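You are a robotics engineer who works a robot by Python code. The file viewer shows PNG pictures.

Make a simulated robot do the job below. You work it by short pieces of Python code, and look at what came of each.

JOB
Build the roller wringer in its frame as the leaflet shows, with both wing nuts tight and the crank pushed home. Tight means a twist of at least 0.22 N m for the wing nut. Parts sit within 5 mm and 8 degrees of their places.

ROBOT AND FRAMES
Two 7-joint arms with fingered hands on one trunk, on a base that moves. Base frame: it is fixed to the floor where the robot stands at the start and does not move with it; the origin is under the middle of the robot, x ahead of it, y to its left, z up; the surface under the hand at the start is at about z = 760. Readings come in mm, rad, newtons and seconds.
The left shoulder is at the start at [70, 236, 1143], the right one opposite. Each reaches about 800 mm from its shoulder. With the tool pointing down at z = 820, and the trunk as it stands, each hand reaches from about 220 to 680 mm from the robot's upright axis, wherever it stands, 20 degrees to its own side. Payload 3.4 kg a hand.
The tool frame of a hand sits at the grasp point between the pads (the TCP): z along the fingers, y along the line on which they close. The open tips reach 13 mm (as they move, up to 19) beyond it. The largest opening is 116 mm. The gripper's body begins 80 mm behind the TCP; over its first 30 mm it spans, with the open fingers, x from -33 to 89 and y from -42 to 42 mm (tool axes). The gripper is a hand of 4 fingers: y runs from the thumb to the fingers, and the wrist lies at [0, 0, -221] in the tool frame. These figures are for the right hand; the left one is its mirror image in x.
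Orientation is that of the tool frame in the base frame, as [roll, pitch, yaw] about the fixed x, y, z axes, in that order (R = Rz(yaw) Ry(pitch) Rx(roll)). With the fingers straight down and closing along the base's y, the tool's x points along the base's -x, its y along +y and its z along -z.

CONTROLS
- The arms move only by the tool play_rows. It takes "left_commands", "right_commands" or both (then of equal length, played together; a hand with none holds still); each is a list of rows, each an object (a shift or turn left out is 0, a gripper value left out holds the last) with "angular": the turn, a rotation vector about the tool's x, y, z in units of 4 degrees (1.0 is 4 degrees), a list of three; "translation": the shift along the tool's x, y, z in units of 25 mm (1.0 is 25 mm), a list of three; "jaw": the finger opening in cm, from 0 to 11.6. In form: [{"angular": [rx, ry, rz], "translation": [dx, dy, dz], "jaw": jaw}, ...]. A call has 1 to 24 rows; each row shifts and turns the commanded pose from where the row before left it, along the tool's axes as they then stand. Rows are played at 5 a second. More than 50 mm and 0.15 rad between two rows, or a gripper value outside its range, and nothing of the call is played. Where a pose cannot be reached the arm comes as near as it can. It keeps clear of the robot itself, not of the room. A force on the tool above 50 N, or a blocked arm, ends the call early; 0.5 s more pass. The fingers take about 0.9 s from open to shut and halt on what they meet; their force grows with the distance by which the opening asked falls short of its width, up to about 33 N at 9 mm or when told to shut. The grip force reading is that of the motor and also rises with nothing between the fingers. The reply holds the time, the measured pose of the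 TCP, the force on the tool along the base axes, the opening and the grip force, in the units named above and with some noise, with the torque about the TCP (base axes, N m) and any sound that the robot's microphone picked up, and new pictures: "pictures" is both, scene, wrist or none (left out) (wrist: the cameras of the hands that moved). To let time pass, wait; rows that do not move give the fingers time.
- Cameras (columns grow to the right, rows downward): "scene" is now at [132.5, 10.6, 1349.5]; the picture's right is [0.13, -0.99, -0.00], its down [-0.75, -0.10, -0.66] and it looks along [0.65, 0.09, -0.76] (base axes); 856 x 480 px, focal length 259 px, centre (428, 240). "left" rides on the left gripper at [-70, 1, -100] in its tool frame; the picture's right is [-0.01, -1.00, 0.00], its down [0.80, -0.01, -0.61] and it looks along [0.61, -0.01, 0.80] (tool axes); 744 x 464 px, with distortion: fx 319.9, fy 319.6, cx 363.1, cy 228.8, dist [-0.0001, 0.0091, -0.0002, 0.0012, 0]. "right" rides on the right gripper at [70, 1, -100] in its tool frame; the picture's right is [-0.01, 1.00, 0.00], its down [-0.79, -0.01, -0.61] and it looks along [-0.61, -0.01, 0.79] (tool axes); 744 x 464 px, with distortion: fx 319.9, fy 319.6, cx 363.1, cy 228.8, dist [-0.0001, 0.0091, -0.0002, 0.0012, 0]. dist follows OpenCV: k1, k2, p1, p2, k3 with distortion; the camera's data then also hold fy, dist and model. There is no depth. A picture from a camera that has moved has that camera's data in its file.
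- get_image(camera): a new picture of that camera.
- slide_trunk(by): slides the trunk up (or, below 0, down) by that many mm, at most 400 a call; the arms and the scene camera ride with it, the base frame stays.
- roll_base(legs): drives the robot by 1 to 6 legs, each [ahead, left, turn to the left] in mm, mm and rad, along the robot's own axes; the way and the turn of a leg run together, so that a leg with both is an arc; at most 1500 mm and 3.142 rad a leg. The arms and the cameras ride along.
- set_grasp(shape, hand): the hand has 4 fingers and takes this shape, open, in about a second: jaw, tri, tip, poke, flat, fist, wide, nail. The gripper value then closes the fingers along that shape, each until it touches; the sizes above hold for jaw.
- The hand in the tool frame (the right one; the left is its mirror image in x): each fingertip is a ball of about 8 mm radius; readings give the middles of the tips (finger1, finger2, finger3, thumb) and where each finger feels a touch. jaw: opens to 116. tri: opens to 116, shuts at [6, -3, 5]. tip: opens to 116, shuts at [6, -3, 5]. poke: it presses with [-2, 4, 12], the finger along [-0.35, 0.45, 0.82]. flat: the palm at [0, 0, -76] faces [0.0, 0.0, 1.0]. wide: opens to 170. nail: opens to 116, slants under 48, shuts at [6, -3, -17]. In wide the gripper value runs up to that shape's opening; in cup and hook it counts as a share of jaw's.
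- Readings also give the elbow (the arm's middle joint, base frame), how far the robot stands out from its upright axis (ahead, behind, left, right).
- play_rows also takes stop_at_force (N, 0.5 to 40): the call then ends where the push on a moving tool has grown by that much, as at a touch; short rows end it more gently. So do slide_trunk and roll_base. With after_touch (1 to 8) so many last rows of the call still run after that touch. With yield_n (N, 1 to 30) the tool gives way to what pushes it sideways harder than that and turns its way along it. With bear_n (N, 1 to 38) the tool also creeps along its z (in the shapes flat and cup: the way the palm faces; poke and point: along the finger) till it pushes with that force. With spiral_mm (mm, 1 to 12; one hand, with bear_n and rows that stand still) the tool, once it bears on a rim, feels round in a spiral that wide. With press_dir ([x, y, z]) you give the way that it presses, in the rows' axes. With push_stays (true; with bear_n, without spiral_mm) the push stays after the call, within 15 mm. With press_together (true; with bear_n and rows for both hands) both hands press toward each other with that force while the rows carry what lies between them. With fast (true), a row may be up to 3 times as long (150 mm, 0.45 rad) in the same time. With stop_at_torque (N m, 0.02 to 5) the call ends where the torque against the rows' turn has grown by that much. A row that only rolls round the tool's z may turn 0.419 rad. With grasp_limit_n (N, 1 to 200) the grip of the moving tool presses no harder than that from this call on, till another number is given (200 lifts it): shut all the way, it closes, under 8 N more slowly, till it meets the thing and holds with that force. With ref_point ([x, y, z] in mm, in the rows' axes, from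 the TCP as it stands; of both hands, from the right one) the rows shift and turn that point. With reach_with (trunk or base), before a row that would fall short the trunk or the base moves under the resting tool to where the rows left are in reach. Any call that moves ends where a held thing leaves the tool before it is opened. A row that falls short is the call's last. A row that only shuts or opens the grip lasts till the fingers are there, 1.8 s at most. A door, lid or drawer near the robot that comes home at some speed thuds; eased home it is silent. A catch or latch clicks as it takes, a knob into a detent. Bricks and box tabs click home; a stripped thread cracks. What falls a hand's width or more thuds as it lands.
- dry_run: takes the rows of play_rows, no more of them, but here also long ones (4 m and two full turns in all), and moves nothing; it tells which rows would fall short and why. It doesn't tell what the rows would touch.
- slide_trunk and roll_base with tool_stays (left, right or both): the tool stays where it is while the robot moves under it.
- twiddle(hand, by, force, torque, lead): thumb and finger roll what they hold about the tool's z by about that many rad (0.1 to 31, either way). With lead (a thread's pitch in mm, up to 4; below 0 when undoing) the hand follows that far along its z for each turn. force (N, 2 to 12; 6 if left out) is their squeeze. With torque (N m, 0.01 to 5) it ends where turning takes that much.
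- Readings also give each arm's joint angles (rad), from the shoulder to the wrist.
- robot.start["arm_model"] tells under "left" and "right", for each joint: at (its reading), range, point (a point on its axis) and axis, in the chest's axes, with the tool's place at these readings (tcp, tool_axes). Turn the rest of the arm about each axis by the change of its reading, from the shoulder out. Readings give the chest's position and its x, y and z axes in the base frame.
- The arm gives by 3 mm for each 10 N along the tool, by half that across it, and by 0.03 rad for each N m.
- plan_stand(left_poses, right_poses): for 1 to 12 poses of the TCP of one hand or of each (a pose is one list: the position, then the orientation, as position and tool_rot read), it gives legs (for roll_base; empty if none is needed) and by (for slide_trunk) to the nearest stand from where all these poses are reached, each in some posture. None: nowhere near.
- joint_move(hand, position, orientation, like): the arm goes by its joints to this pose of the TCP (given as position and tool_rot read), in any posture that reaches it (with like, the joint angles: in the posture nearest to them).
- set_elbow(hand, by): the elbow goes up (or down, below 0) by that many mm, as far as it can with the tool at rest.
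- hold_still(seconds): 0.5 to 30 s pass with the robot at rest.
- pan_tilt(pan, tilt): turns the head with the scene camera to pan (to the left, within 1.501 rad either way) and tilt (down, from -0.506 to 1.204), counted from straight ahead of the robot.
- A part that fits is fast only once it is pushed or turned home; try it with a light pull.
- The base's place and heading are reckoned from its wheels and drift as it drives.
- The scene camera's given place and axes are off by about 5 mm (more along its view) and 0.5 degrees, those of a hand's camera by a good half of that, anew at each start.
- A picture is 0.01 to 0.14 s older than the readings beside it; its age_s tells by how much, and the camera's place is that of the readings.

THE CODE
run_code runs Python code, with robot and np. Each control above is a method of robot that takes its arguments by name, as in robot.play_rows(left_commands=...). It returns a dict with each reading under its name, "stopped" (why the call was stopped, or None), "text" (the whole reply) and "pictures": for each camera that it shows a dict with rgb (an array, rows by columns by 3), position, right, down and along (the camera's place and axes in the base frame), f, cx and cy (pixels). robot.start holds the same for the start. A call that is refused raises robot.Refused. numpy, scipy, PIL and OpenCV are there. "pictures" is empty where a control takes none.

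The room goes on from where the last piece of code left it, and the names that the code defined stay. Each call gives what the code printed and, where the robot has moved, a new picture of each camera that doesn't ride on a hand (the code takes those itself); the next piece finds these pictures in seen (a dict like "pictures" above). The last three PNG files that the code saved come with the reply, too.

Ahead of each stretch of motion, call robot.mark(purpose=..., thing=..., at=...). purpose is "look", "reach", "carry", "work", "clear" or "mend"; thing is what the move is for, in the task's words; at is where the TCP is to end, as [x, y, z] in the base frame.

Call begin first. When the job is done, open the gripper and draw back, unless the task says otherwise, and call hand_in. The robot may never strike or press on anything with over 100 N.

Request:
begin()

```text
The code runs in /workdir/runs/start0.
time: 0.0
left_position: [408.9, 171.1, 1188.7]
left_tool_rot: [-3.141, 0.001, -3.141]
left_force: [0.4, -0.1, 0.2]
left_moment: [0.0, -0.01, 0.0]
left_opening: 115.9
left_grasp_force: 0.1
left_shape: jaw
left_fingertips: [[-18.9, 66.0, 5.1], [19.2, 65.3, 4.7], [19.1, -65.7, 5.2], [-18.9, -66.0, 5.1]]
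left_joint angles: [2.152, 0.719, -1.45, 1.646, -1.058, 2.011, -0.499]
left_elbow: [256.4, 395.7, 1269.1]
right_position: [388.8, -238.7, 1191.8]
right_tool_rot: [3.142, 0.0, 3.14]
right_force: [-0.3, 0.2, -0.1]
right_moment: [-0.01, -0.02, 0.02]
right_opening: 116.0
right_grasp_force: 0.0
right_shape: jaw
right_fingertips: [[19.0, 65.6, 5.3], [-18.4, 66.2, 4.7], [-19.8, -66.1, 4.5], [18.8, -65.6, 4.8]]
right_joint angles: [-0.094, 2.546, 0.522, 1.745, -0.562, 1.618, 2.101]
right_elbow: [117.4, -378.6, 1374.8]
trunk travel left (down, up): [-650.0, 290.0]
robot x, y, heading: [-2.0, -0.6, -0.001]
stands out: [505.0, 263.0, 463.0, 454.0]
chest position: [2.5, -0.1, 1143.0]
chest axes: [[1.0, 0.0, -0.0022], [0.0, 1.0, 0.0001], [0.0022, -0.0001, 1.0]]
head pan, tilt: [0.134, 0.853]
at 0 s; pictures: scene
```

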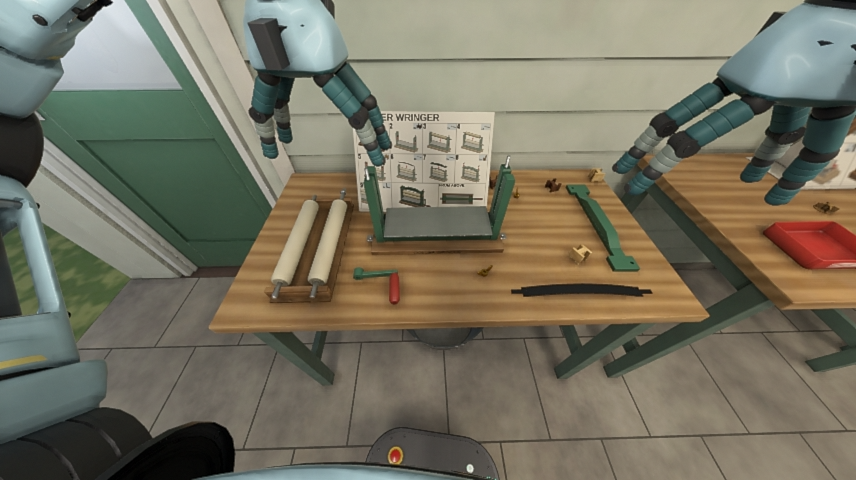

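```python
import numpy as np, cv2, json
from PIL import Image
print(robot.start.keys())
print(json.dumps({k:v for k,v in robot.start.items() if k not in('pictures','text')},default=str)[:5000])
def save(p,name,crop=None,s=1):
    im=Image.fromarray(p['rgb'])
    if crop: im=im.crop(crop)
    if s!=1: im=im.resize((int(im.width*s),int(im.height*s)),Image.LANCZOS)
    im.save(name)
r=robot.get_image(camera='scene'); print(r.keys()); 
print({k:v for k,v in r['pictures']['scene'].items() if k!='rgb'})
S0=r['pictures']['scene']
save(S0,'a.png',(200,90,720,340),3)
L0=robot.get_image(camera='left')['pictures']['left'];R0=robot.get_image(camera='right')['pictures']['right']
save(L0,'l.png',None,2);save(R0,'r.png',None,2)
print({k:v for k,v in L0.items() if k!='rgb'})
```

```text
dict_keys(['stopped', 'text', 'time', 'left_position', 'left_tool_rot', 'left_force', 'left_moment', 'left_opening', 'left_grasp_force', 'left_shape', 'left_fingertips', 'left_joint angles', 'left_elbow', 'right_position', 'right_tool_rot', 'right_force', 'right_moment', 'right_opening', 'right_grasp_force', 'right_shape', 'right_fingertips', 'right_joint angles', 'right_elbow', 'trunk travel left (down, up)', 'robot x, y, heading', 'stands out', 'chest position', 'chest axes', 'head pan, tilt', 'pictures', 'arm_model'])
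{"stopped": null, "time": 0.0, "left_position": [408.9, 171.1, 1188.7], "left_tool_rot": [-3.141, 0.001, -3.141], "left_force": [0.4, -0.1, 0.2], "left_moment": [0.0, -0.01, 0.0], "left_opening": 115.9, "left_grasp_force": 0.1, "left_shape": "jaw", "left_fingertips": [[-18.9, 66.0, 5.1], [19.2, 65.3, 4.7], [19.1, -65.7, 5.2], [-18.9, -66.0, 5.1]], "left_joint angles": [2.152, 0.719, -1.45, 1.646, -1.058, 2.011, -0.499], "left_elbow": [256.4, 395.7, 1269.1], "right_position": [388.8, -238.7, 1191.8], "right_tool_rot": [3.142, 0.0, 3.14], "right_force": [-0.3, 0.2, -0.1], "right_moment": [-0.01, -0.02, 0.02], "right_opening": 116.0, "right_grasp_force": 0.0, "right_shape": "jaw", "right_fingertips": [[19.0, 65.6, 5.3], [-18.4, 66.2, 4.7], [-19.8, -66.1, 4.5], [18.8, -65.6, 4.8]], "right_joint angles": [-0.094, 2.546, 0.522, 1.745, -0.562, 1.618, 2.101], "right_elbow": [117.4, -378.6, 1374.8], "trunk travel left (down, up)": [-650.0, 290.0], "robot x, y, heading": [-2.0, -0.6, -0.001], "stands out": [505.0, 263.0, 463.0, 454.0], "chest position": [2.5, -0.1, 1143.0], "chest axes": [[1.0, 0.0, -0.0022], [0.0, 1.0, 0.0001], [0.0022, -0.0001, 1.0]], "head pan, tilt": [0.134, 0.853], "arm_model": {"left": {"at": [2.15147, 0.7189, -1.45054, 1.64585, -1.05749, 2.01027, -0.49951], "range": [[-1.15192, 2.96706], [-0.40143, 2.56563], [-2.56563, 2.56563], [0.03491, 2.51327], [-2.86234, 2.86234], [-2.00713, 2.00713], [-3.00197, 3.00197]], "point": [[67.5, 169.3, 0.2], [67.5, 236.2, 0.2], [119.0, 290.2, 34.2], [253.1, 394.9, 126.7], [314.0, 335.0, 181.0], [403.0, 171.0, 269.3], [403.3, 171.0, 214.3]], "axis": [[0.0, -1.0, 0.0001], [-0.5504, 0.0001, 0.8349], [-0.6283, -0.6586, -0.4141], [0.6123, -0.0903, -0.7854], [-0.4314, 0.7944, -0.4277], [0.8778, 0.4789, 0.0041], [-0.0048, 0.0002, 1.0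]], "slides": [false, false, false, false, false, false, false], "tcp": [404.1, 171.0, 47.9], "tool_axes": [[-1.0, 0.0002, -0.0048], [0.0002, 1.0, -0.0002], [0.0048, -0.0002, -1.0]]}, "right": {"at": [-0.0946, 2.54644, 0.52133, 1.74533, -0.56182, 1.61827, 2.10103], "range": [[-1.15192, 2.96706], [-0.40143, 2.56563], [-2.56563, 2.56563], [0.03491, 2.51327], [-2.86234, 2.86234], [-2.00713, 2.00713], [-3.00197, 3.00197]], "point": [[67.5, -169.1, 0.3], [67.5, -236.0, 0.3], [73.8, -282.0, 67.9], [113.9, -377.5, 231.4], [204.2, -342.4, 260.7], [382.2, -238.5, 271.4], [382.5, -238.5, 216.4]], "axis": [[0.0, -1.0, 0.0001], [-0.9957, 0.0, 0.0923], [0.0764, -0.5606, 0.8245], [-0.4509, 0.7181, 0.5301], [0.8625, 0.5034, 0.0518], [-0.504, 0.8637, -0.0023], [0.0048, 0.0002, -1.0]], "slides": [false, false, false, false, false, false, false], "tcp": [383.3, -238.4, 50.0], "tool_axes": [[-1.0, 0.002, -0.0048], [0.002, 1.0, 0.0002], [0.0048, 0.0002, -1.0]]}}}
dict_keys(['stopped', 'text', 'taken', 'pictures'])
{'position': array([ 132.5,   10.6, 1349.5]), 'right': array([ 1.344e-01, -9.909e-01, -4.000e-04]), 'down': array([-0.7483, -0.1012, -0.6556]), 'along': array([ 0.6496,  0.0884, -0.7551]), 'f': 259.0, 'cx': 428.0, 'cy': 240.0, 'age_s': 0.03}
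{'position': array([ 479. ,  173.3, 1286.7]), 'right': array([ 9.4e-03, -1.0e+00, -2.0e-04]), 'down': array([-0.7959, -0.0076,  0.6055]), 'along': array([-0.6054, -0.0056, -0.7959]), 'f': 319.9, 'cx': 363.1, 'cy': 228.8, 'fy': 319.6, 'dist': array([-0.0001,  0.0091, -0.0002,  0.0012,  0.    ]), 'model': 'radial', 'age_s': 0.046}
at 0 s; pictures: a.png, l.png, r.png
```

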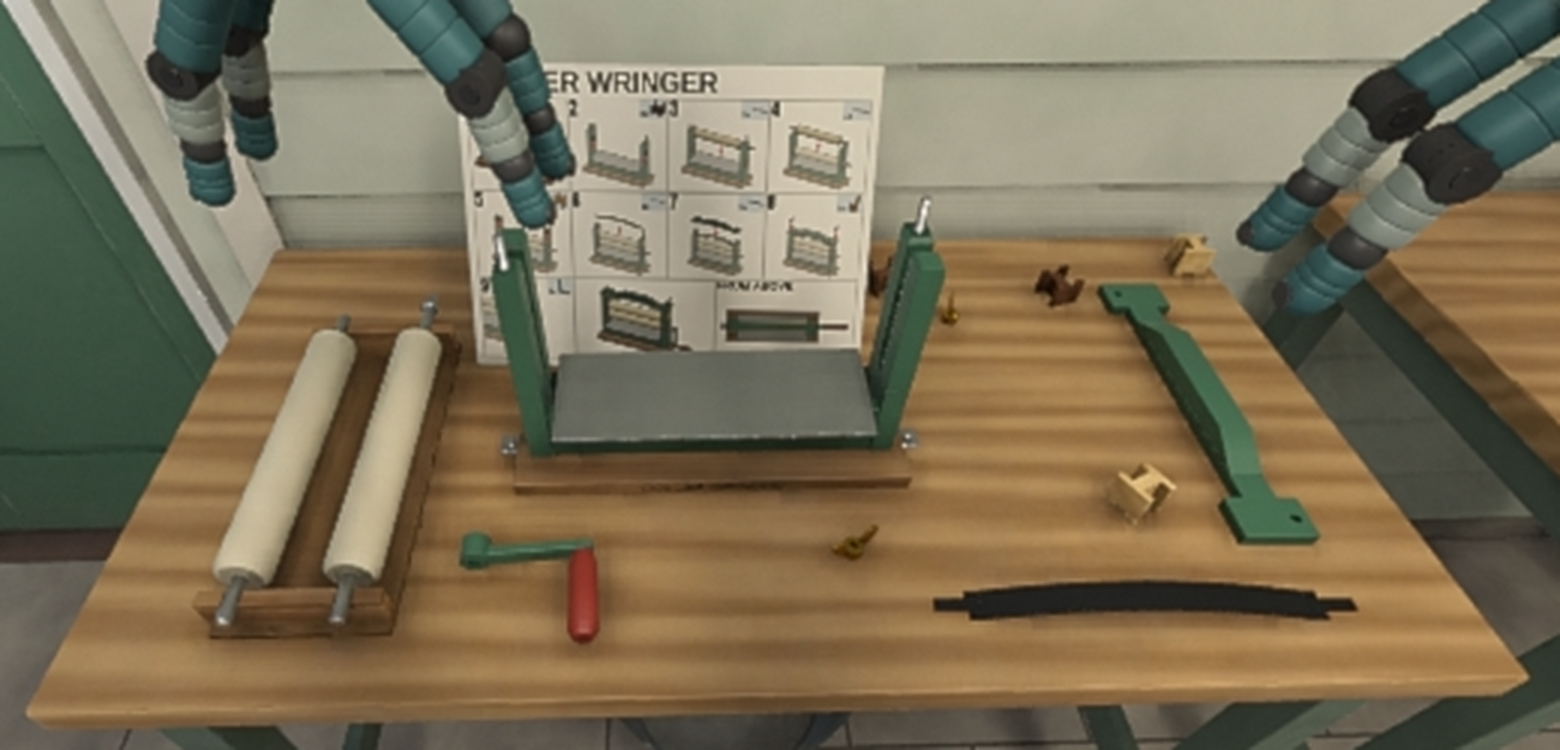

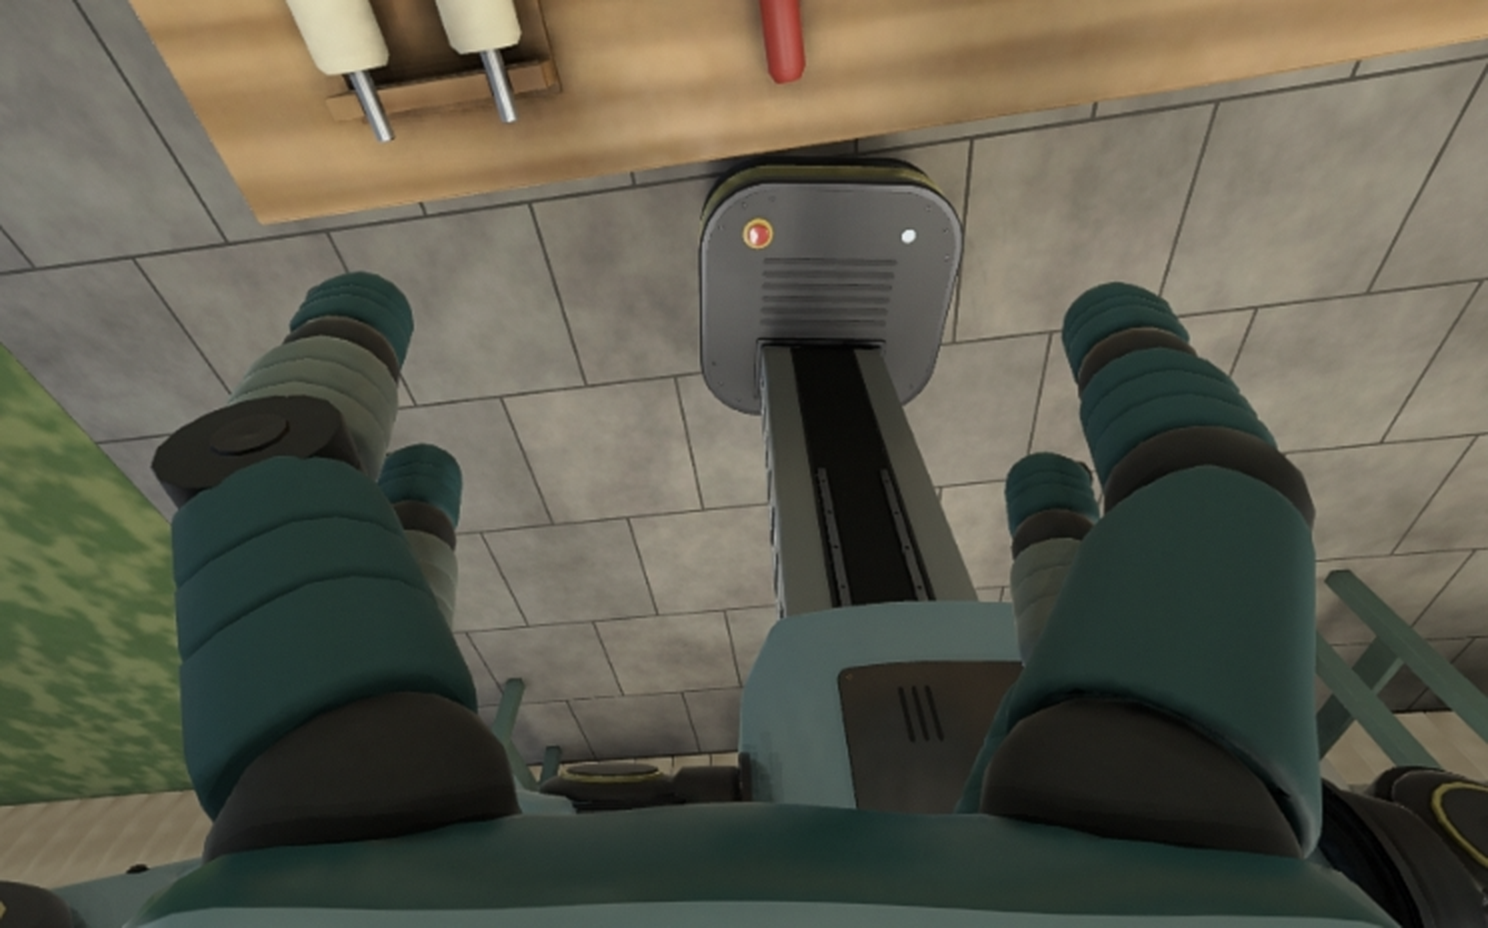

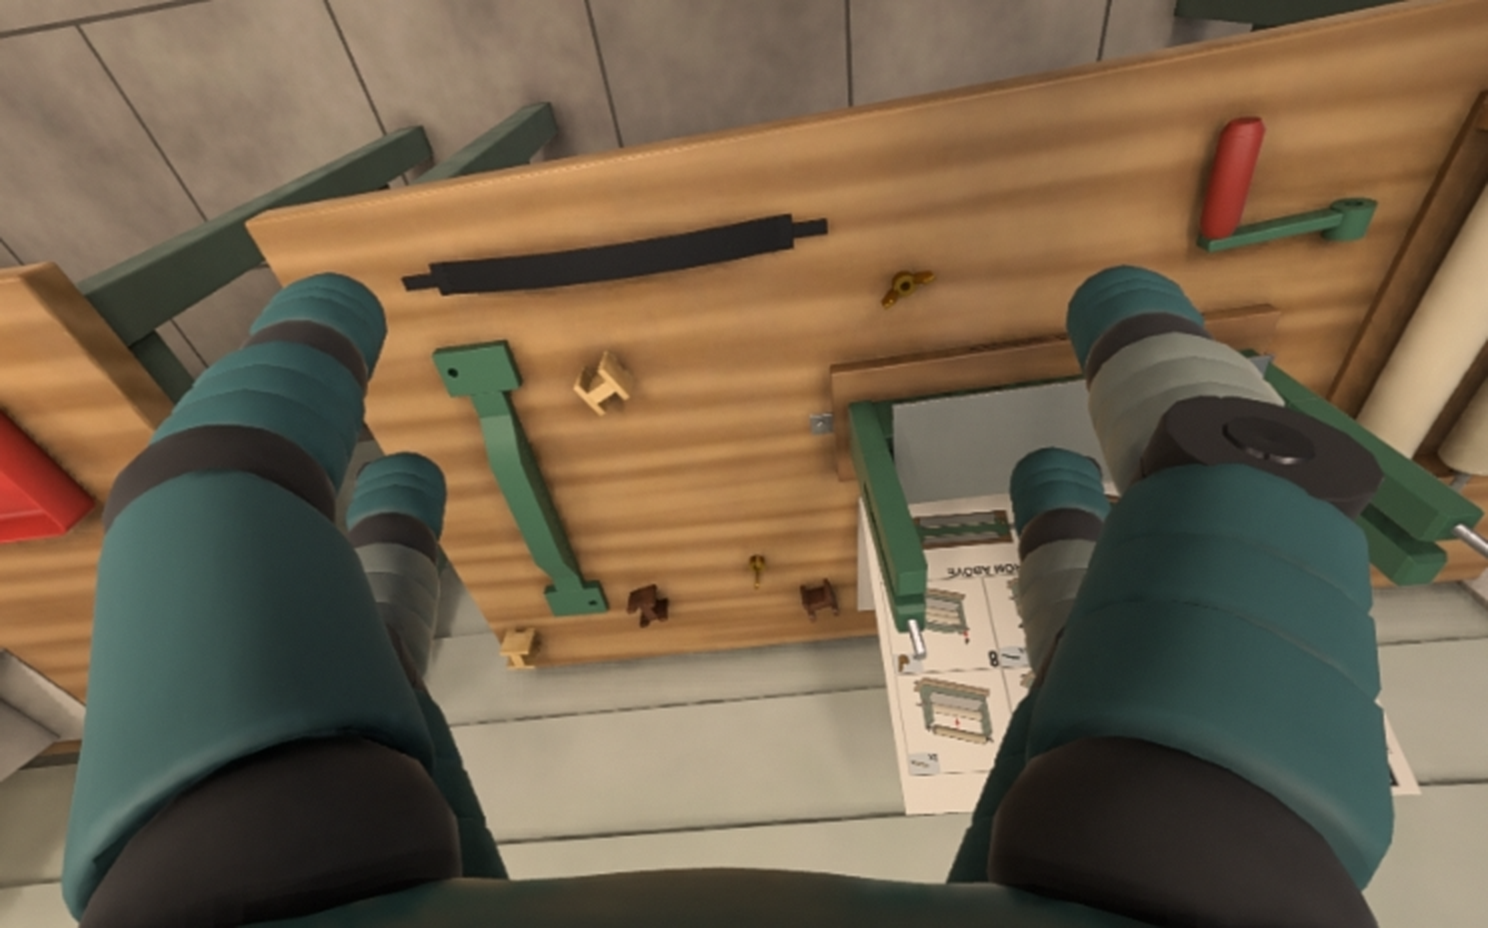

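```python
from scipy.spatial.transform import Rotation as Rot
def ray(p,u,v):
    if 'dist' in p and p.get('dist') is not None:
        K=np.array([[p['f'],0,p['cx']],[0,p.get('fy',p['f']),p['cy']],[0,0,1]])
        x,y=cv2.undistortPoints(np.array([[[u,v]]],float),K,np.array(p['dist'],float))[0,0]
    else: x,y=(u-p['cx'])/p['f'],(v-p['cy'])/p['f']
    d=np.array(p['along'])+x*np.array(p['right'])+y*np.array(p['down'])
    return np.array(p['position'],float),d/np.linalg.norm(d)
def onz(p,u,v,z=760):
    o,d=ray(p,u,v); return o+d*(z-o[2])/d[2]
def proj(p,X):
    X=np.atleast_2d(np.array(X,float))-np.array(p['position'])
    c=np.stack([X@p['right'],X@p['down'],X@p['along']],1)
    K=np.array([[p['f'],0,p['cx']],[0,p.get('fy',p['f']),p['cy']],[0,0,1]])
    d=np.array(p['dist'],float) if p.get('dist') is not None else np.zeros(5)
    return cv2.projectPoints(c,np.zeros(3),np.zeros(3),K,d)[0][:,0]
def tri(*obs):
    A=np.zeros((3,3));b=np.zeros(3);rs=[]
    for p,u,v in obs:
        o,d=ray(p,u,v);M=np.eye(3)-np.outer(d,d);A+=M;b+=M@o;rs.append((o,M))
    X=np.linalg.solve(A,b); return X,[round(float(np.linalg.norm(M@(X-o))),1) for o,M in rs]
np.set_printoptions(precision=1,suppress=True,linewidth=160)
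def s3(u,v): return (200+(u+.5)/3-.5,90+(v+.5)/3-.5)
def r2(u,v): return ((u+.5)/2-.5,(v+.5)/2-.5)
pts={'tabFL':(28,712),'tabFR':(1527,676),'tabBL':(278,252),'tabBR':(1200,238),'baseFL':(515,492),'baseFR':(909,487),'leafBL':(478,364),'leafBR':(862,352),'nut1':(853,548),'nut2':(950,315),'brown1':(880,282),'brown2':(1058,292),'light1':(1140,505),'light2':(1190,265),'springL':(935,604),'springR':(1356,604),'barN':(1270,530),'barF':(1133,298),'hub':(475,555),'hdl':(583,635)}
for k,(u,v) in pts.items(): print(k,onz(S0,*s3(u,v)))
print('studR',tri((S0,*s3(926,200)),(R0,*r2(920,655))))
print('tabFR',tri((S0,*s3(1527,676)),(R0,*r2(247,220))))
print('baseFR top',tri((S0,*s3(909,478)),(R0,*r2(832,367))))
print('leaf TR',tri((S0,*s3(884,67)),(R0,*r2(906,813))))
print('spring R',tri((S0,*s3(1356,604)),(R0,*r2(404,284))))
print('spring L',tri((S0,*s3(935,604)),(R0,*r2(828,227))))
print('nut',tri((S0,*s3(853,545)),(R0,*r2(905,286))))
def avg(cam,n=6):
    ps=[robot.get_image(camera=cam)['pictures'][cam] for _ in range(n)]
    p=dict(ps[-1]);p['rgb']=np.mean([q['rgb'].astype(float) for q in ps],0).round().astype(np.uint8)
    for k in('position','right','down','along'): p[k]=np.mean([q[k] for q in ps],0)
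    return p
S0=avg('scene',8);R0=avg('right',8)
save(S0,'a.png',(345,100,525,260),7)
save(R0,'r.png',(190,150,500,350),5)
```

```text
tabFL [304.6 550.1 760. ]
tabFR [ 493.3 -622.1  760. ]
tabBL [906.7 646.7 760. ]
tabBR [1099. -543.  760.]
baseFL [566.  234.5 760. ]
baseFR [ 623.  -140.9  760. ]
leafBL [735.8 325.2 760. ]
leafBR [813.2 -98.6 760. ]
nut1 [544.7 -86.9 760. ]
nut2 [ 893.1 -202.8  760. ]
brown1 [ 946.7 -122.5  760. ]
brown2 [ 955.6 -337.3  760. ]
light1 [ 630.3 -356.6  760. ]
light2 [1034.9 -512.9  760. ]
springL [ 496.1 -156.3  760. ]
springR [ 544.6 -514.1  760. ]
barN [ 616.3 -468.4  760. ]
barF [ 955.6 -425.2  760. ]
hub [491.4 250.3 760. ]
hdl [427.  136.6 760. ]
studR (array([ 707. , -103.7, 1016.3]), [1.3, 1.3])
tabFR (array([ 474.5, -604.4,  783.6]), [8.0, 8.0])
baseFR top (array([ 615.4, -139.4,  775.4]), [5.2, 5.2])
leaf TR (array([ 942.1,  -77.8, 1020.2]), [1.8, 1.8])
spring R (array([ 532.4, -508.8,  770.6]), [6.3, 6.3])
spring L (array([ 486.8, -154.4,  770.9]), [2.7, 2.7])
nut (array([536. , -85.6, 773.7]), [2.2, 2.2])
at 0 s; pictures: a.png, r.png
```

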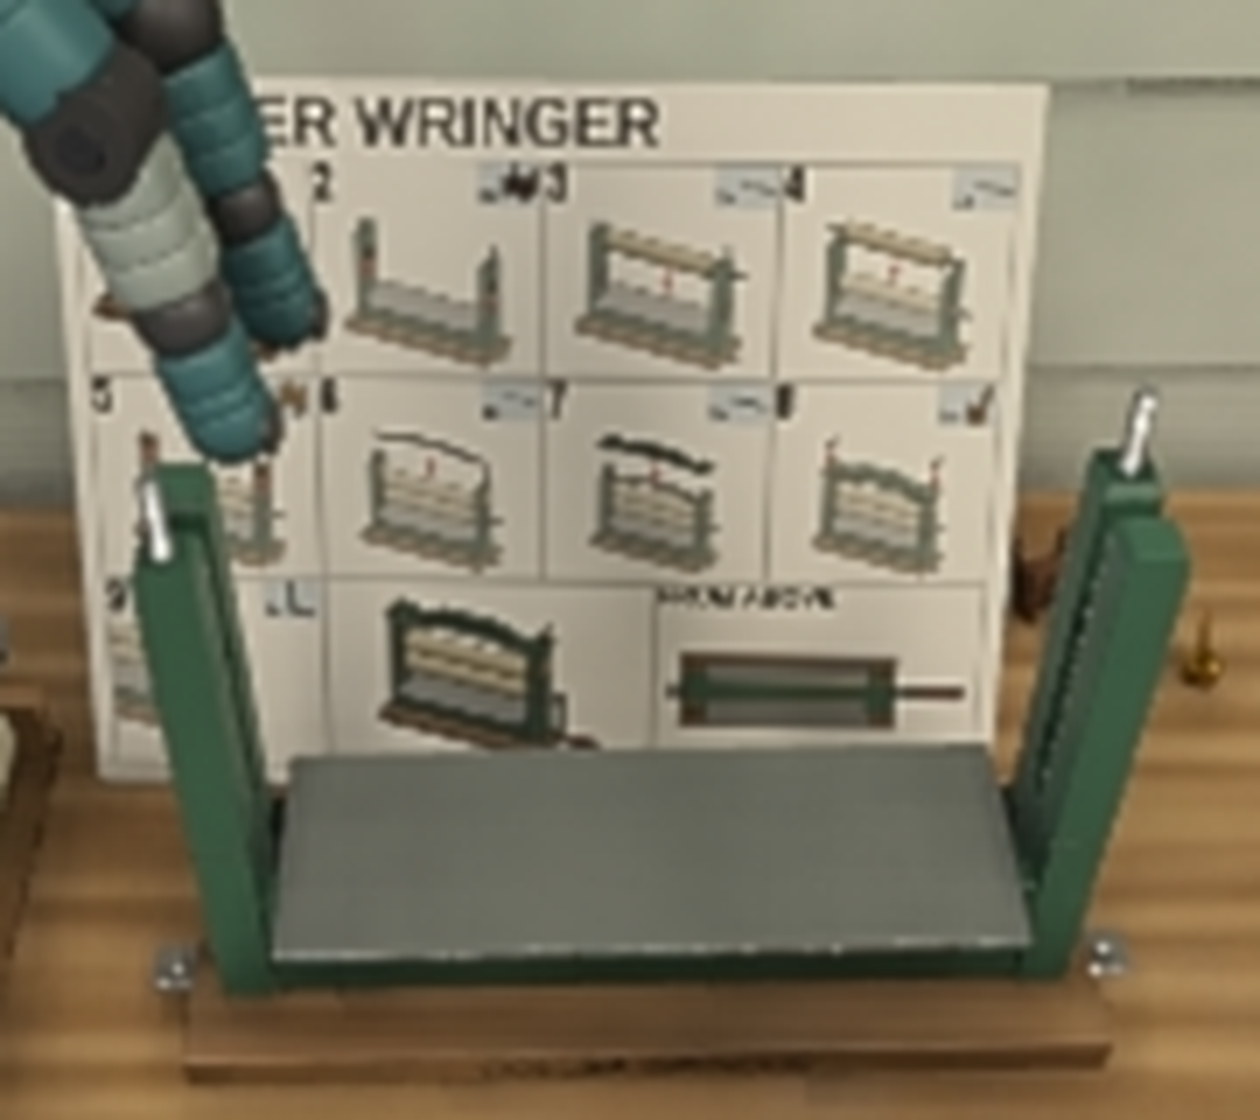

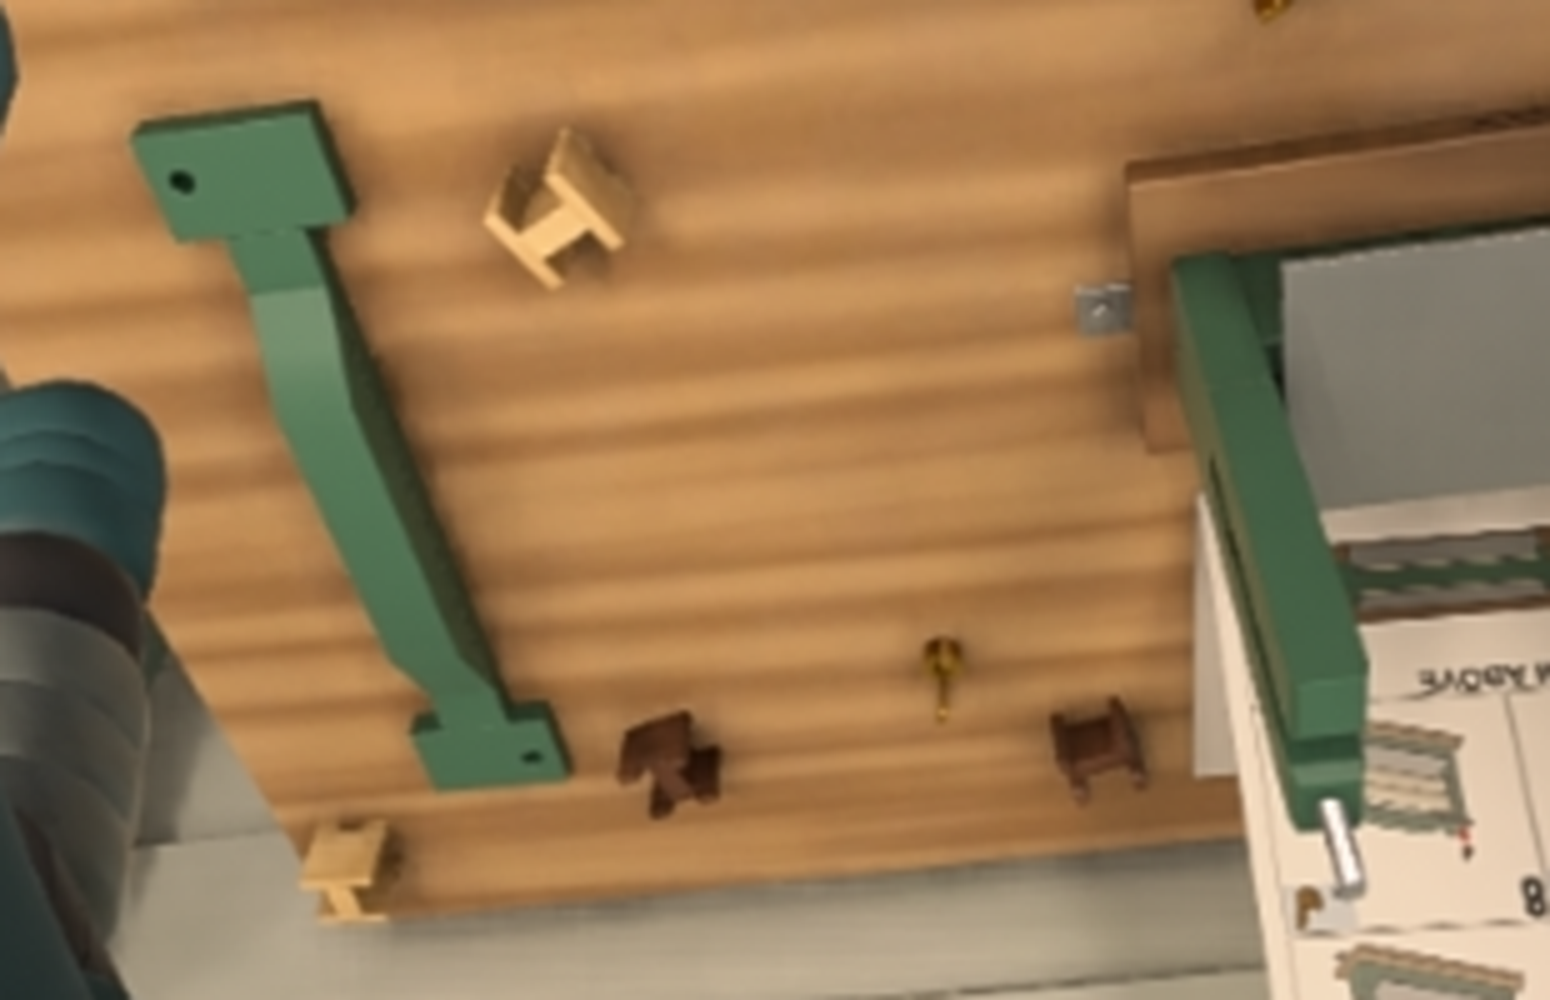

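```python
L0=avg('left',4)
print('estop',tri((S0,396,456),(L0,*r2(758,234))))
print('lamp',tri((S0,470,468),(L0,*r2(908,236))))
for z in(100,200,300):
    print(z,'base front',onz(L0,*r2(830,160),z),onz(L0,*r2(702,230),z),onz(L0,*r2(962,230),z),'column',onz(L0,*r2(760,345),z),onz(L0,*r2(884,345),z))
for z in(600,700,800,900):
    print(z,'chest',onz(L0,*r2(790,618),z),onz(L0,*r2(1000,602),z))
for z in(0,150,300): print('bucket',z,onz(S0,440,348,z),onz(S0,408,331,z),onz(S0,480,331,z))
for uv in[(328,384),(560,378),(610,377),(318,358),(580,352)]: print('leg',onz(S0,*uv,0))
save(S0,'a.png',(230,300,660,480),3)
print(robot.plan_stand(right_poses=[[1020,-505,780,3.142,0,3.3]]))
print(robot.plan_stand(right_poses=[[935,-122,780,3.142,0,3.3],[940,-330,780,3.142,0,3.3],[690,-110,1030,3.142,0,3.3]]))
```

```text
estop (array([139.9, 119.1, 237.6]), [0.5, 0.5])
lamp (array([ 142.6, -122. ,  249.5]), [0.7, 0.7])
100 base front [222.3  -6.2 100. ] [101.6 215.4 100. ] [ 105.5 -260.4  100. ] column [-130.9   99.4  100. ] [-128.7 -155.   100. ]
200 base front [244.    8.9 200. ] [133.4 211.8 200. ] [ 136.9 -223.9  200. ] column [-79.5 105.6 200. ] [ -77.4 -127.3  200. ]
300 base front [265.6  24.1 300. ] [165.2 208.3 300. ] [ 168.4 -187.3  300. ] column [-28.1 111.8 300. ] [-26.2 -99.7 300. ]
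600 chest [-377.2   60.   600. ] [-333.1 -278.   600. ]
700 chest [-252.5   76.5  700. ] [-214.9 -212.2  700. ]
800 chest [-127.8   93.   800. ] [ -96.6 -146.5  800. ]
900 chest [ -3.2 109.5 900. ] [ 21.7 -80.8 900. ]
bucket 0 [583.6  11.    0. ] [647.8 187.8   0. ] [ 698.9 -189.5    0. ]
bucket 150 [533.5  10.9 150. ] [590.6 168.1 150. ] [ 636.  -167.2  150. ]
bucket 300 [483.3  10.9 300. ] [533.3 148.4 300. ] [ 573. -145.  300.]
leg [351.5 510.5   0. ]
leg [ 522.7 -564.2    0. ]
leg [ 558.9 -799.3    0. ]
leg [454.7 603.8   0. ]
leg [ 658.5 -686.9    0. ]
{'stopped': None, 'text': 'legs: [[300.0, -300.0, 0.0], [0.0, 0.0, 1.047]]\nby: -100.0', 'legs': [[300.0, -300.0, 0.0], [0.0, 0.0, 1.047]], 'by': -100.0, 'pictures': {}}
{'stopped': None, 'text': 'legs: [[300.0, -300.0, 0.0], [0.0, 0.0, 1.047]]\nby: -100.0', 'legs': [[300.0, -300.0, 0.0], [0.0, 0.0, 1.047]], 'by': -100.0, 'pictures': {}}
at 0 s; pictures: scene, a.png
```

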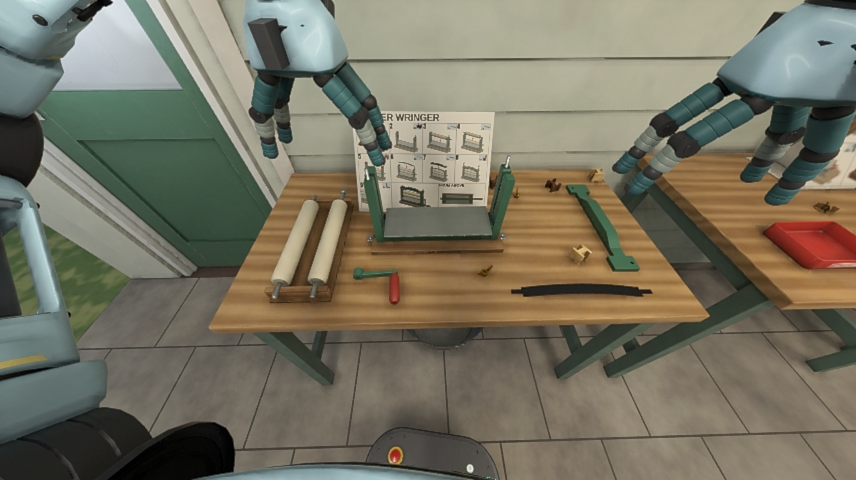

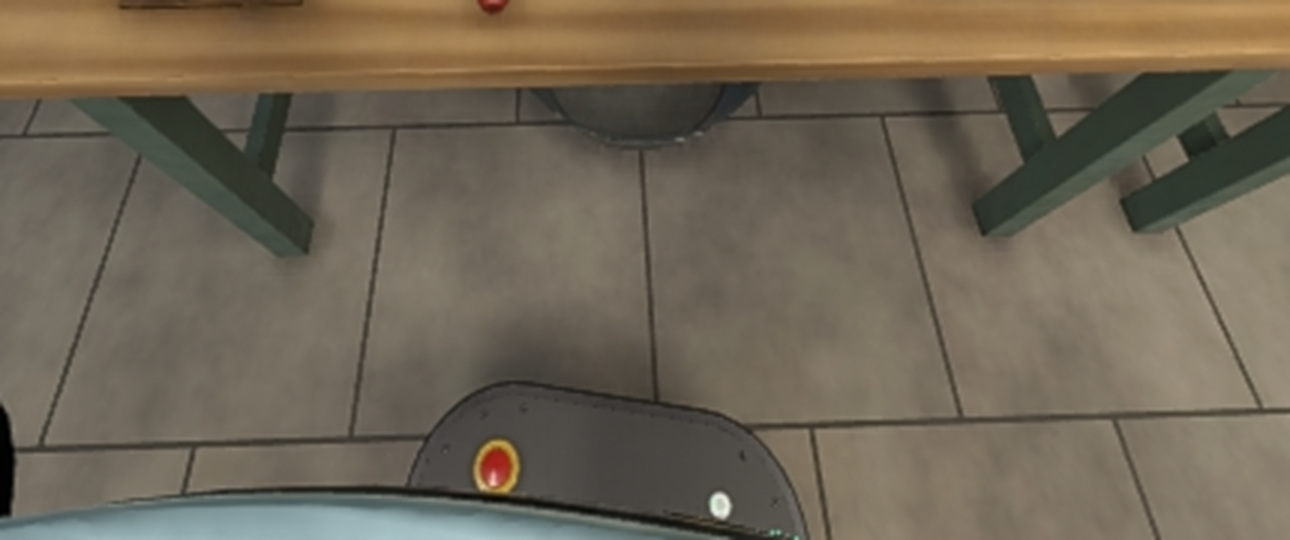

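```python
lib=r'''
import numpy as np, cv2
from scipy.spatial.transform import Rotation as Rot, Slerp
from scipy.optimize import least_squares
ST={}
CMD={}
def upd(r):
    for k,v in r.items():
        if k not in('pictures',): ST[k]=v
    return r
def Rm(rpy): return Rot.from_euler('xyz',rpy).as_matrix()
def rpy(R): return Rot.from_matrix(R).as_euler('xyz')
def Rz(d): return Rot.from_euler('z',d,degrees=True).as_matrix()
def Ry(d): return Rot.from_euler('y',d,degrees=True).as_matrix()
def Rx(d): return Rot.from_euler('x',d,degrees=True).as_matrix()
def meas(h): return np.array(ST[h+'_position'],float),Rm(ST[h+'_tool_rot'])
def sync(h=None):
    for k in ([h] if h else ['left','right']): CMD[k]=meas(k)
def TW(p): return Rz(TH)@np.array(p,float)
def WT(p): return Rz(-TH)@np.array(p,float)
D0={'right':np.diag([-1.,1,-1]),'left':np.diag([1.,-1,-1])}
def ori(h,yaw=0,tilt=0,flip=False,side=0):
    # camera on the near side at yaw 0; tilt>0: fingers lean forward; flip: camera on the far side
    R=Rz(TH+yaw)@Rx(side)@Ry(-tilt)@D0[h]
    return R@Rz(180) if flip else R
def dense(p0,R0,wps,blend=0):
    P=[np.array(p0,float)]+[np.array(w[0],float) for w in wps]; Q=[R0]+[w[1] for w in wps]
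    ps=[P[0]];qs=[Rot.from_matrix(Q[0]).as_quat()]
    for i in range(len(P)-1):
        rv=Rot.from_matrix(Q[i].T@Q[i+1]).as_rotvec()
        n=int(max(np.linalg.norm(P[i+1]-P[i]),np.linalg.norm(rv)*333,1))+1
        for t in np.linspace(0,1,n+1)[1:]:
            ps.append(P[i]+t*(P[i+1]-P[i])); q=Rot.from_matrix(Q[i]@Rot.from_rotvec(rv*t).as_matrix()).as_quat()
            qs.append(q if q@qs[-1]>0 else -q)
    ps=np.array(ps);qs=np.array(qs)
    if blend and len(wps)>1:
        N=len(ps);p2=ps.copy();q2=qs.copy()
        for i in range(N):
            k=min(blend,i,N-1-i); p2[i]=ps[i-k:i+k+1].mean(0); q2[i]=qs[i-k:i+k+1].mean(0)
        ps,qs=p2,q2/np.linalg.norm(q2,axis=1)[:,None]
    return ps,Rot.from_quat(qs)
def plan(h,wps,jaw=None,vmax=42,wmax=0.135,n=None,blend=30,ease=True,start=None,jawspan=(0,1)):
    p0,R0=start if start is not None else CMD[h]
    ps,qs=dense(p0,R0,wps,blend)
    dl=np.linalg.norm(np.diff(ps,axis=0),axis=1)/vmax; da=(qs[:-1].inv()*qs[1:]).magnitude()/wmax
    s=np.r_[0,np.cumsum(np.maximum(dl,da)+1e-9)]
    def prof(n):
        w=np.ones(n)
        if ease:
            for i in range(n): w[i]=min(1,(i+1)/2.5,(n-i)/3)
        return w
    if n is None:
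        n=1
        while prof(n).sum()<s[-1]: n+=1
    w=prof(n); t=np.minimum(np.cumsum(w)/w.sum()*s[-1],s[-1])
    P=np.stack([np.interp(t,s,ps[:,k]) for k in range(3)],1); Q=Slerp(s,qs)(t).as_matrix()
    rows=[];p,R=p0,R0
    j0=ST[h+'_opening']/10
    for i in range(n):
        row={'translation':[float(x) for x in R.T@(P[i]-p)/25],'angular':[float(x) for x in np.degrees(Rot.from_matrix(R.T@Q[i]).as_rotvec())/4]}
        if jaw is not None:
            f=np.clip(((i+1)/n-jawspan[0])/(jawspan[1]-jawspan[0]),0,1)
            if f>0: row['jaw']=float(np.clip(j0+(jaw-j0)*f,0,11.6))
        rows.append(row);p,R=P[i],Q[i]
    return rows,(p,R)
def show(h):
    p,R=meas(h); Rt=Rz(-TH)@R
    print(h,'T',WT(p),'z',np.round(Rt[:,2],3).tolist(),'y',np.round(Rt[:,1],3).tolist(),'F',WT(ST[h+'_force']),'M',np.round(WT(ST[h+'_moment']),2).tolist(),'open',ST[h+'_opening'],'gf',ST[h+'_grasp_force'],'q',ST[h+'_joint angles'],'t',ST['time'])
KNOWN=('time','left_','right_','trunk travel','robot x','stands out','chest ','head pan')
def extra(r):
    for l in r['text'].split('\n'):
        if l.strip() and (not l.startswith(KNOWN) or 'touch' in l): print('  >',l)
def play(h,rows,end=None,**kw):
    r=None
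    for i in range(0,len(rows),24):
        r=upd(robot.play_rows(**{h+'_commands':rows[i:i+24]},**kw))
        extra(r)
        if r['stopped']: break
    if r['stopped'] or end is None or any(k in kw for k in('bear_n','yield_n')): sync(h)
    else: CMD[h]=end
    show(h); return r
def go(h,wps,jaw=None,vmax=42,wmax=0.135,n=None,blend=30,ease=True,jawspan=(0,1),check=True,**kw):
    rows,end=plan(h,wps,jaw,vmax,wmax,n,blend,ease,None,jawspan)
    if check:
        t=dry(h,wps,quiet=True)
        if 'short' in t and not t.lower().startswith(('no ','all ','every')): raise RuntimeError(t)
    return play(h,rows,end,**kw)
def dry(h,wps,quiet=False,start=None):
    rows,_=plan(h,wps,start=start)
    if len(rows)>24: rows,_=plan(h,wps,n=24,ease=False,start=start)
    t=robot.dry_run(**{h+'_commands':rows})['text']
    if not quiet: print(len(rows),t)
    return t
AM=robot.start['arm_model']
def fk(h,q,full=False):
    m=AM[h];R=np.eye(3);t=np.zeros(3);pts=[]
    for i in range(7):
        a=np.array(m['axis'][i]);a=a/np.linalg.norm(a);c=np.array(m['point'][i])
        pts.append(R@c+t)
        Ri=Rot.from_rotvec(a*(q[i]-m['at'][i])).as_matrix()
        t=t+R@(c-Ri@c);R=R@Ri
    p=R@np.array(m['tcp'])+t; Rt=R@np.array(m['tool_axes']).T
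    return (p,Rt,pts) if full else (p,Rt)
def ik(h,p,R,stand=None,q0=None,tries=1,margin=0.05):
    if stand is None: c=np.array(ST['chest position']);C=np.array(ST['chest axes']).T
    else: c=TW([stand[0],stand[1],stand[3]]);C=Rz(TH+stand[2])
    pc=C.T@(np.array(p)-c);Rc=C.T@R
    rg=np.array(AM[h]['range']);lo=rg[:,0]+margin;hi=rg[:,1]-margin
    q0=np.clip(np.array(ST[h+'_joint angles'] if q0 is None else q0),lo+1e-4,hi-1e-4)
    out=[];rs=np.random.RandomState(1)
    for k in range(tries):
        qi=q0 if k==0 else lo+(hi-lo)*rs.rand(7)
        def f(q):
            a,b=fk(h,q); return np.r_[a-pc,300*Rot.from_matrix(Rc.T@b).as_rotvec(),0.5*(q-qi)]
        s=least_squares(f,qi,bounds=(lo,hi),max_nfev=60)
        out.append((float(np.linalg.norm(s.fun[:6])),s.x))
    out.sort(key=lambda x:(round(x[0]),np.linalg.norm(x[1]-q0)))
    return out[0]
def leg_to(u,v,hd):
    x,y,t=ST['robot x, y, heading']; g=TW([u,v,0]); d=Rz(-np.degrees(t))@(g-[x,y,0]); a=np.radians(TH+hd)-t
    M=np.eye(2) if abs(a)<1e-4 else np.array([[np.sin(a),-(1-np.cos(a))],[1-np.cos(a),np.sin(a)]])/a
    s=np.linalg.solve(M,d[:2]); return [float(s[0]),float(s[1]),float(a)]
'''
open('lib.py','w').write(lib); exec(lib)
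TH=9.0
upd(robot.start);sync()
print(leg_to(190,-150,0))
p,R=meas('left')
for sgn in(1,-1):
    dry('left',[(p+[0,0,-40],Rz(sgn*90)@R@Ry(0)),(p+[20,0,-120],Ry(-15)@Rz(sgn*179)@R)])
print(ik('left',p+[20,0,-120],Ry(-15)@Rz(179)@R,tries=5))
```

```text
[203.50296130309215, -134.2272266693649, 0.15807963267948966]
24 every row is in reach
left fingertips at the last pose, as now bent (base frame): [[410.0, 105.0, 1060.0], [447.0, 105.0, 1070.0], [449.0, 237.0, 1071.0], [412.0, 237.0, 1061.0]]
24 left hand would fall short: row 21, 22, 23, 24 (row 21: joint 7 at its end (1 is at the shoulder); short by 5.0 mm and 0.105 rad; another posture of the arm reaches the last pose; with reach_with the robot looks for a place from which the rows are in reach)
left fingertips at the last pose, as now bent (base frame): [[412.0, 105.0, 1061.0], [449.0, 105.0, 1071.0], [447.0, 237.0, 1070.0], [410.0, 237.0, 1060.0]]
(0.007321342684462353, array([ 2.7,  0.7, -2.3,  2.1, -1.1,  1.2,  2.6]))
at 0 s; pictures: scene
```

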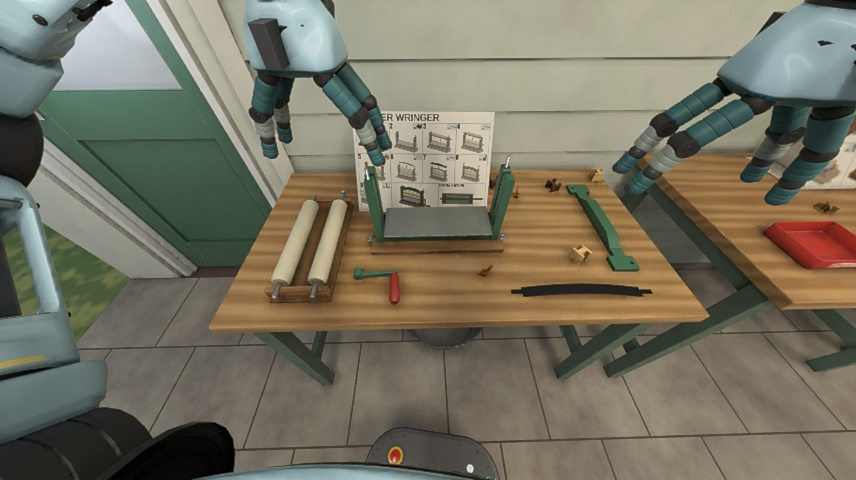

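```python
robot.mark(purpose='reach',thing='lower bearing blocks',at=[float(x) for x in TW([580,-388,1190])])
r=upd(robot.roll_base(legs=[leg_to(190,-150,0)]));print(r['text']);sync()
S1=avg('scene',6);L1=avg('left',4);R1=avg('right',6)
save(S1,'a.png',(130,40,730,400),2.5);save(L1,'l.png',None,2);save(R1,'r.png',None,2)
```

```text
time: 2.6
left_position: [592.2, 115.4, 1190.1]
left_tool_rot: [3.14, 0.0, -2.983]
left_force: [0.4, 0.3, -0.3]
left_moment: [-0.04, 0.02, 0.02]
left_opening: 115.9
left_grasp_force: 0.1
left_shape: jaw
left_fingertips: [[-18.9, 66.0, 5.1], [19.2, 65.3, 4.7], [19.1, -65.7, 5.2], [-18.9, -66.0, 5.1]]
left_joint angles: [2.15, 0.717, -1.45, 1.644, -1.058, 2.011, -0.501]
left_elbow: [404.5, 311.8, 1268.4]
right_position: [635.7, -291.4, 1191.3]
right_tool_rot: [3.141, -0.001, -2.984]
right_force: [0.7, 0.5, -0.4]
right_moment: [-0.01, -0.02, -0.01]
right_opening: 116.0
right_grasp_force: 0.0
right_shape: jaw
right_fingertips: [[19.0, 65.6, 5.3], [-18.4, 66.2, 4.7], [-19.8, -66.1, 4.5], [18.8, -65.6, 4.8]]
right_joint angles: [-0.096, 2.546, 0.52, 1.744, -0.562, 1.62, 2.1]
right_elbow: [390.7, -470.0, 1374.6]
trunk travel left (down, up): [-650.0, 290.0]
robot x, y, heading: [217.3, -116.4, 0.162]
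stands out: [505.0, 263.0, 462.0, 454.0]
chest position: [217.0, -116.2, 1143.4]
chest axes: [[0.9875, 0.1577, -0.002], [-0.1577, 0.9875, 0.0], [0.002, 0.0003, 1.0]]
head pan, tilt: [0.134, 0.853]
at 3 s; pictures: scene, a.png, l.png, r.png
```

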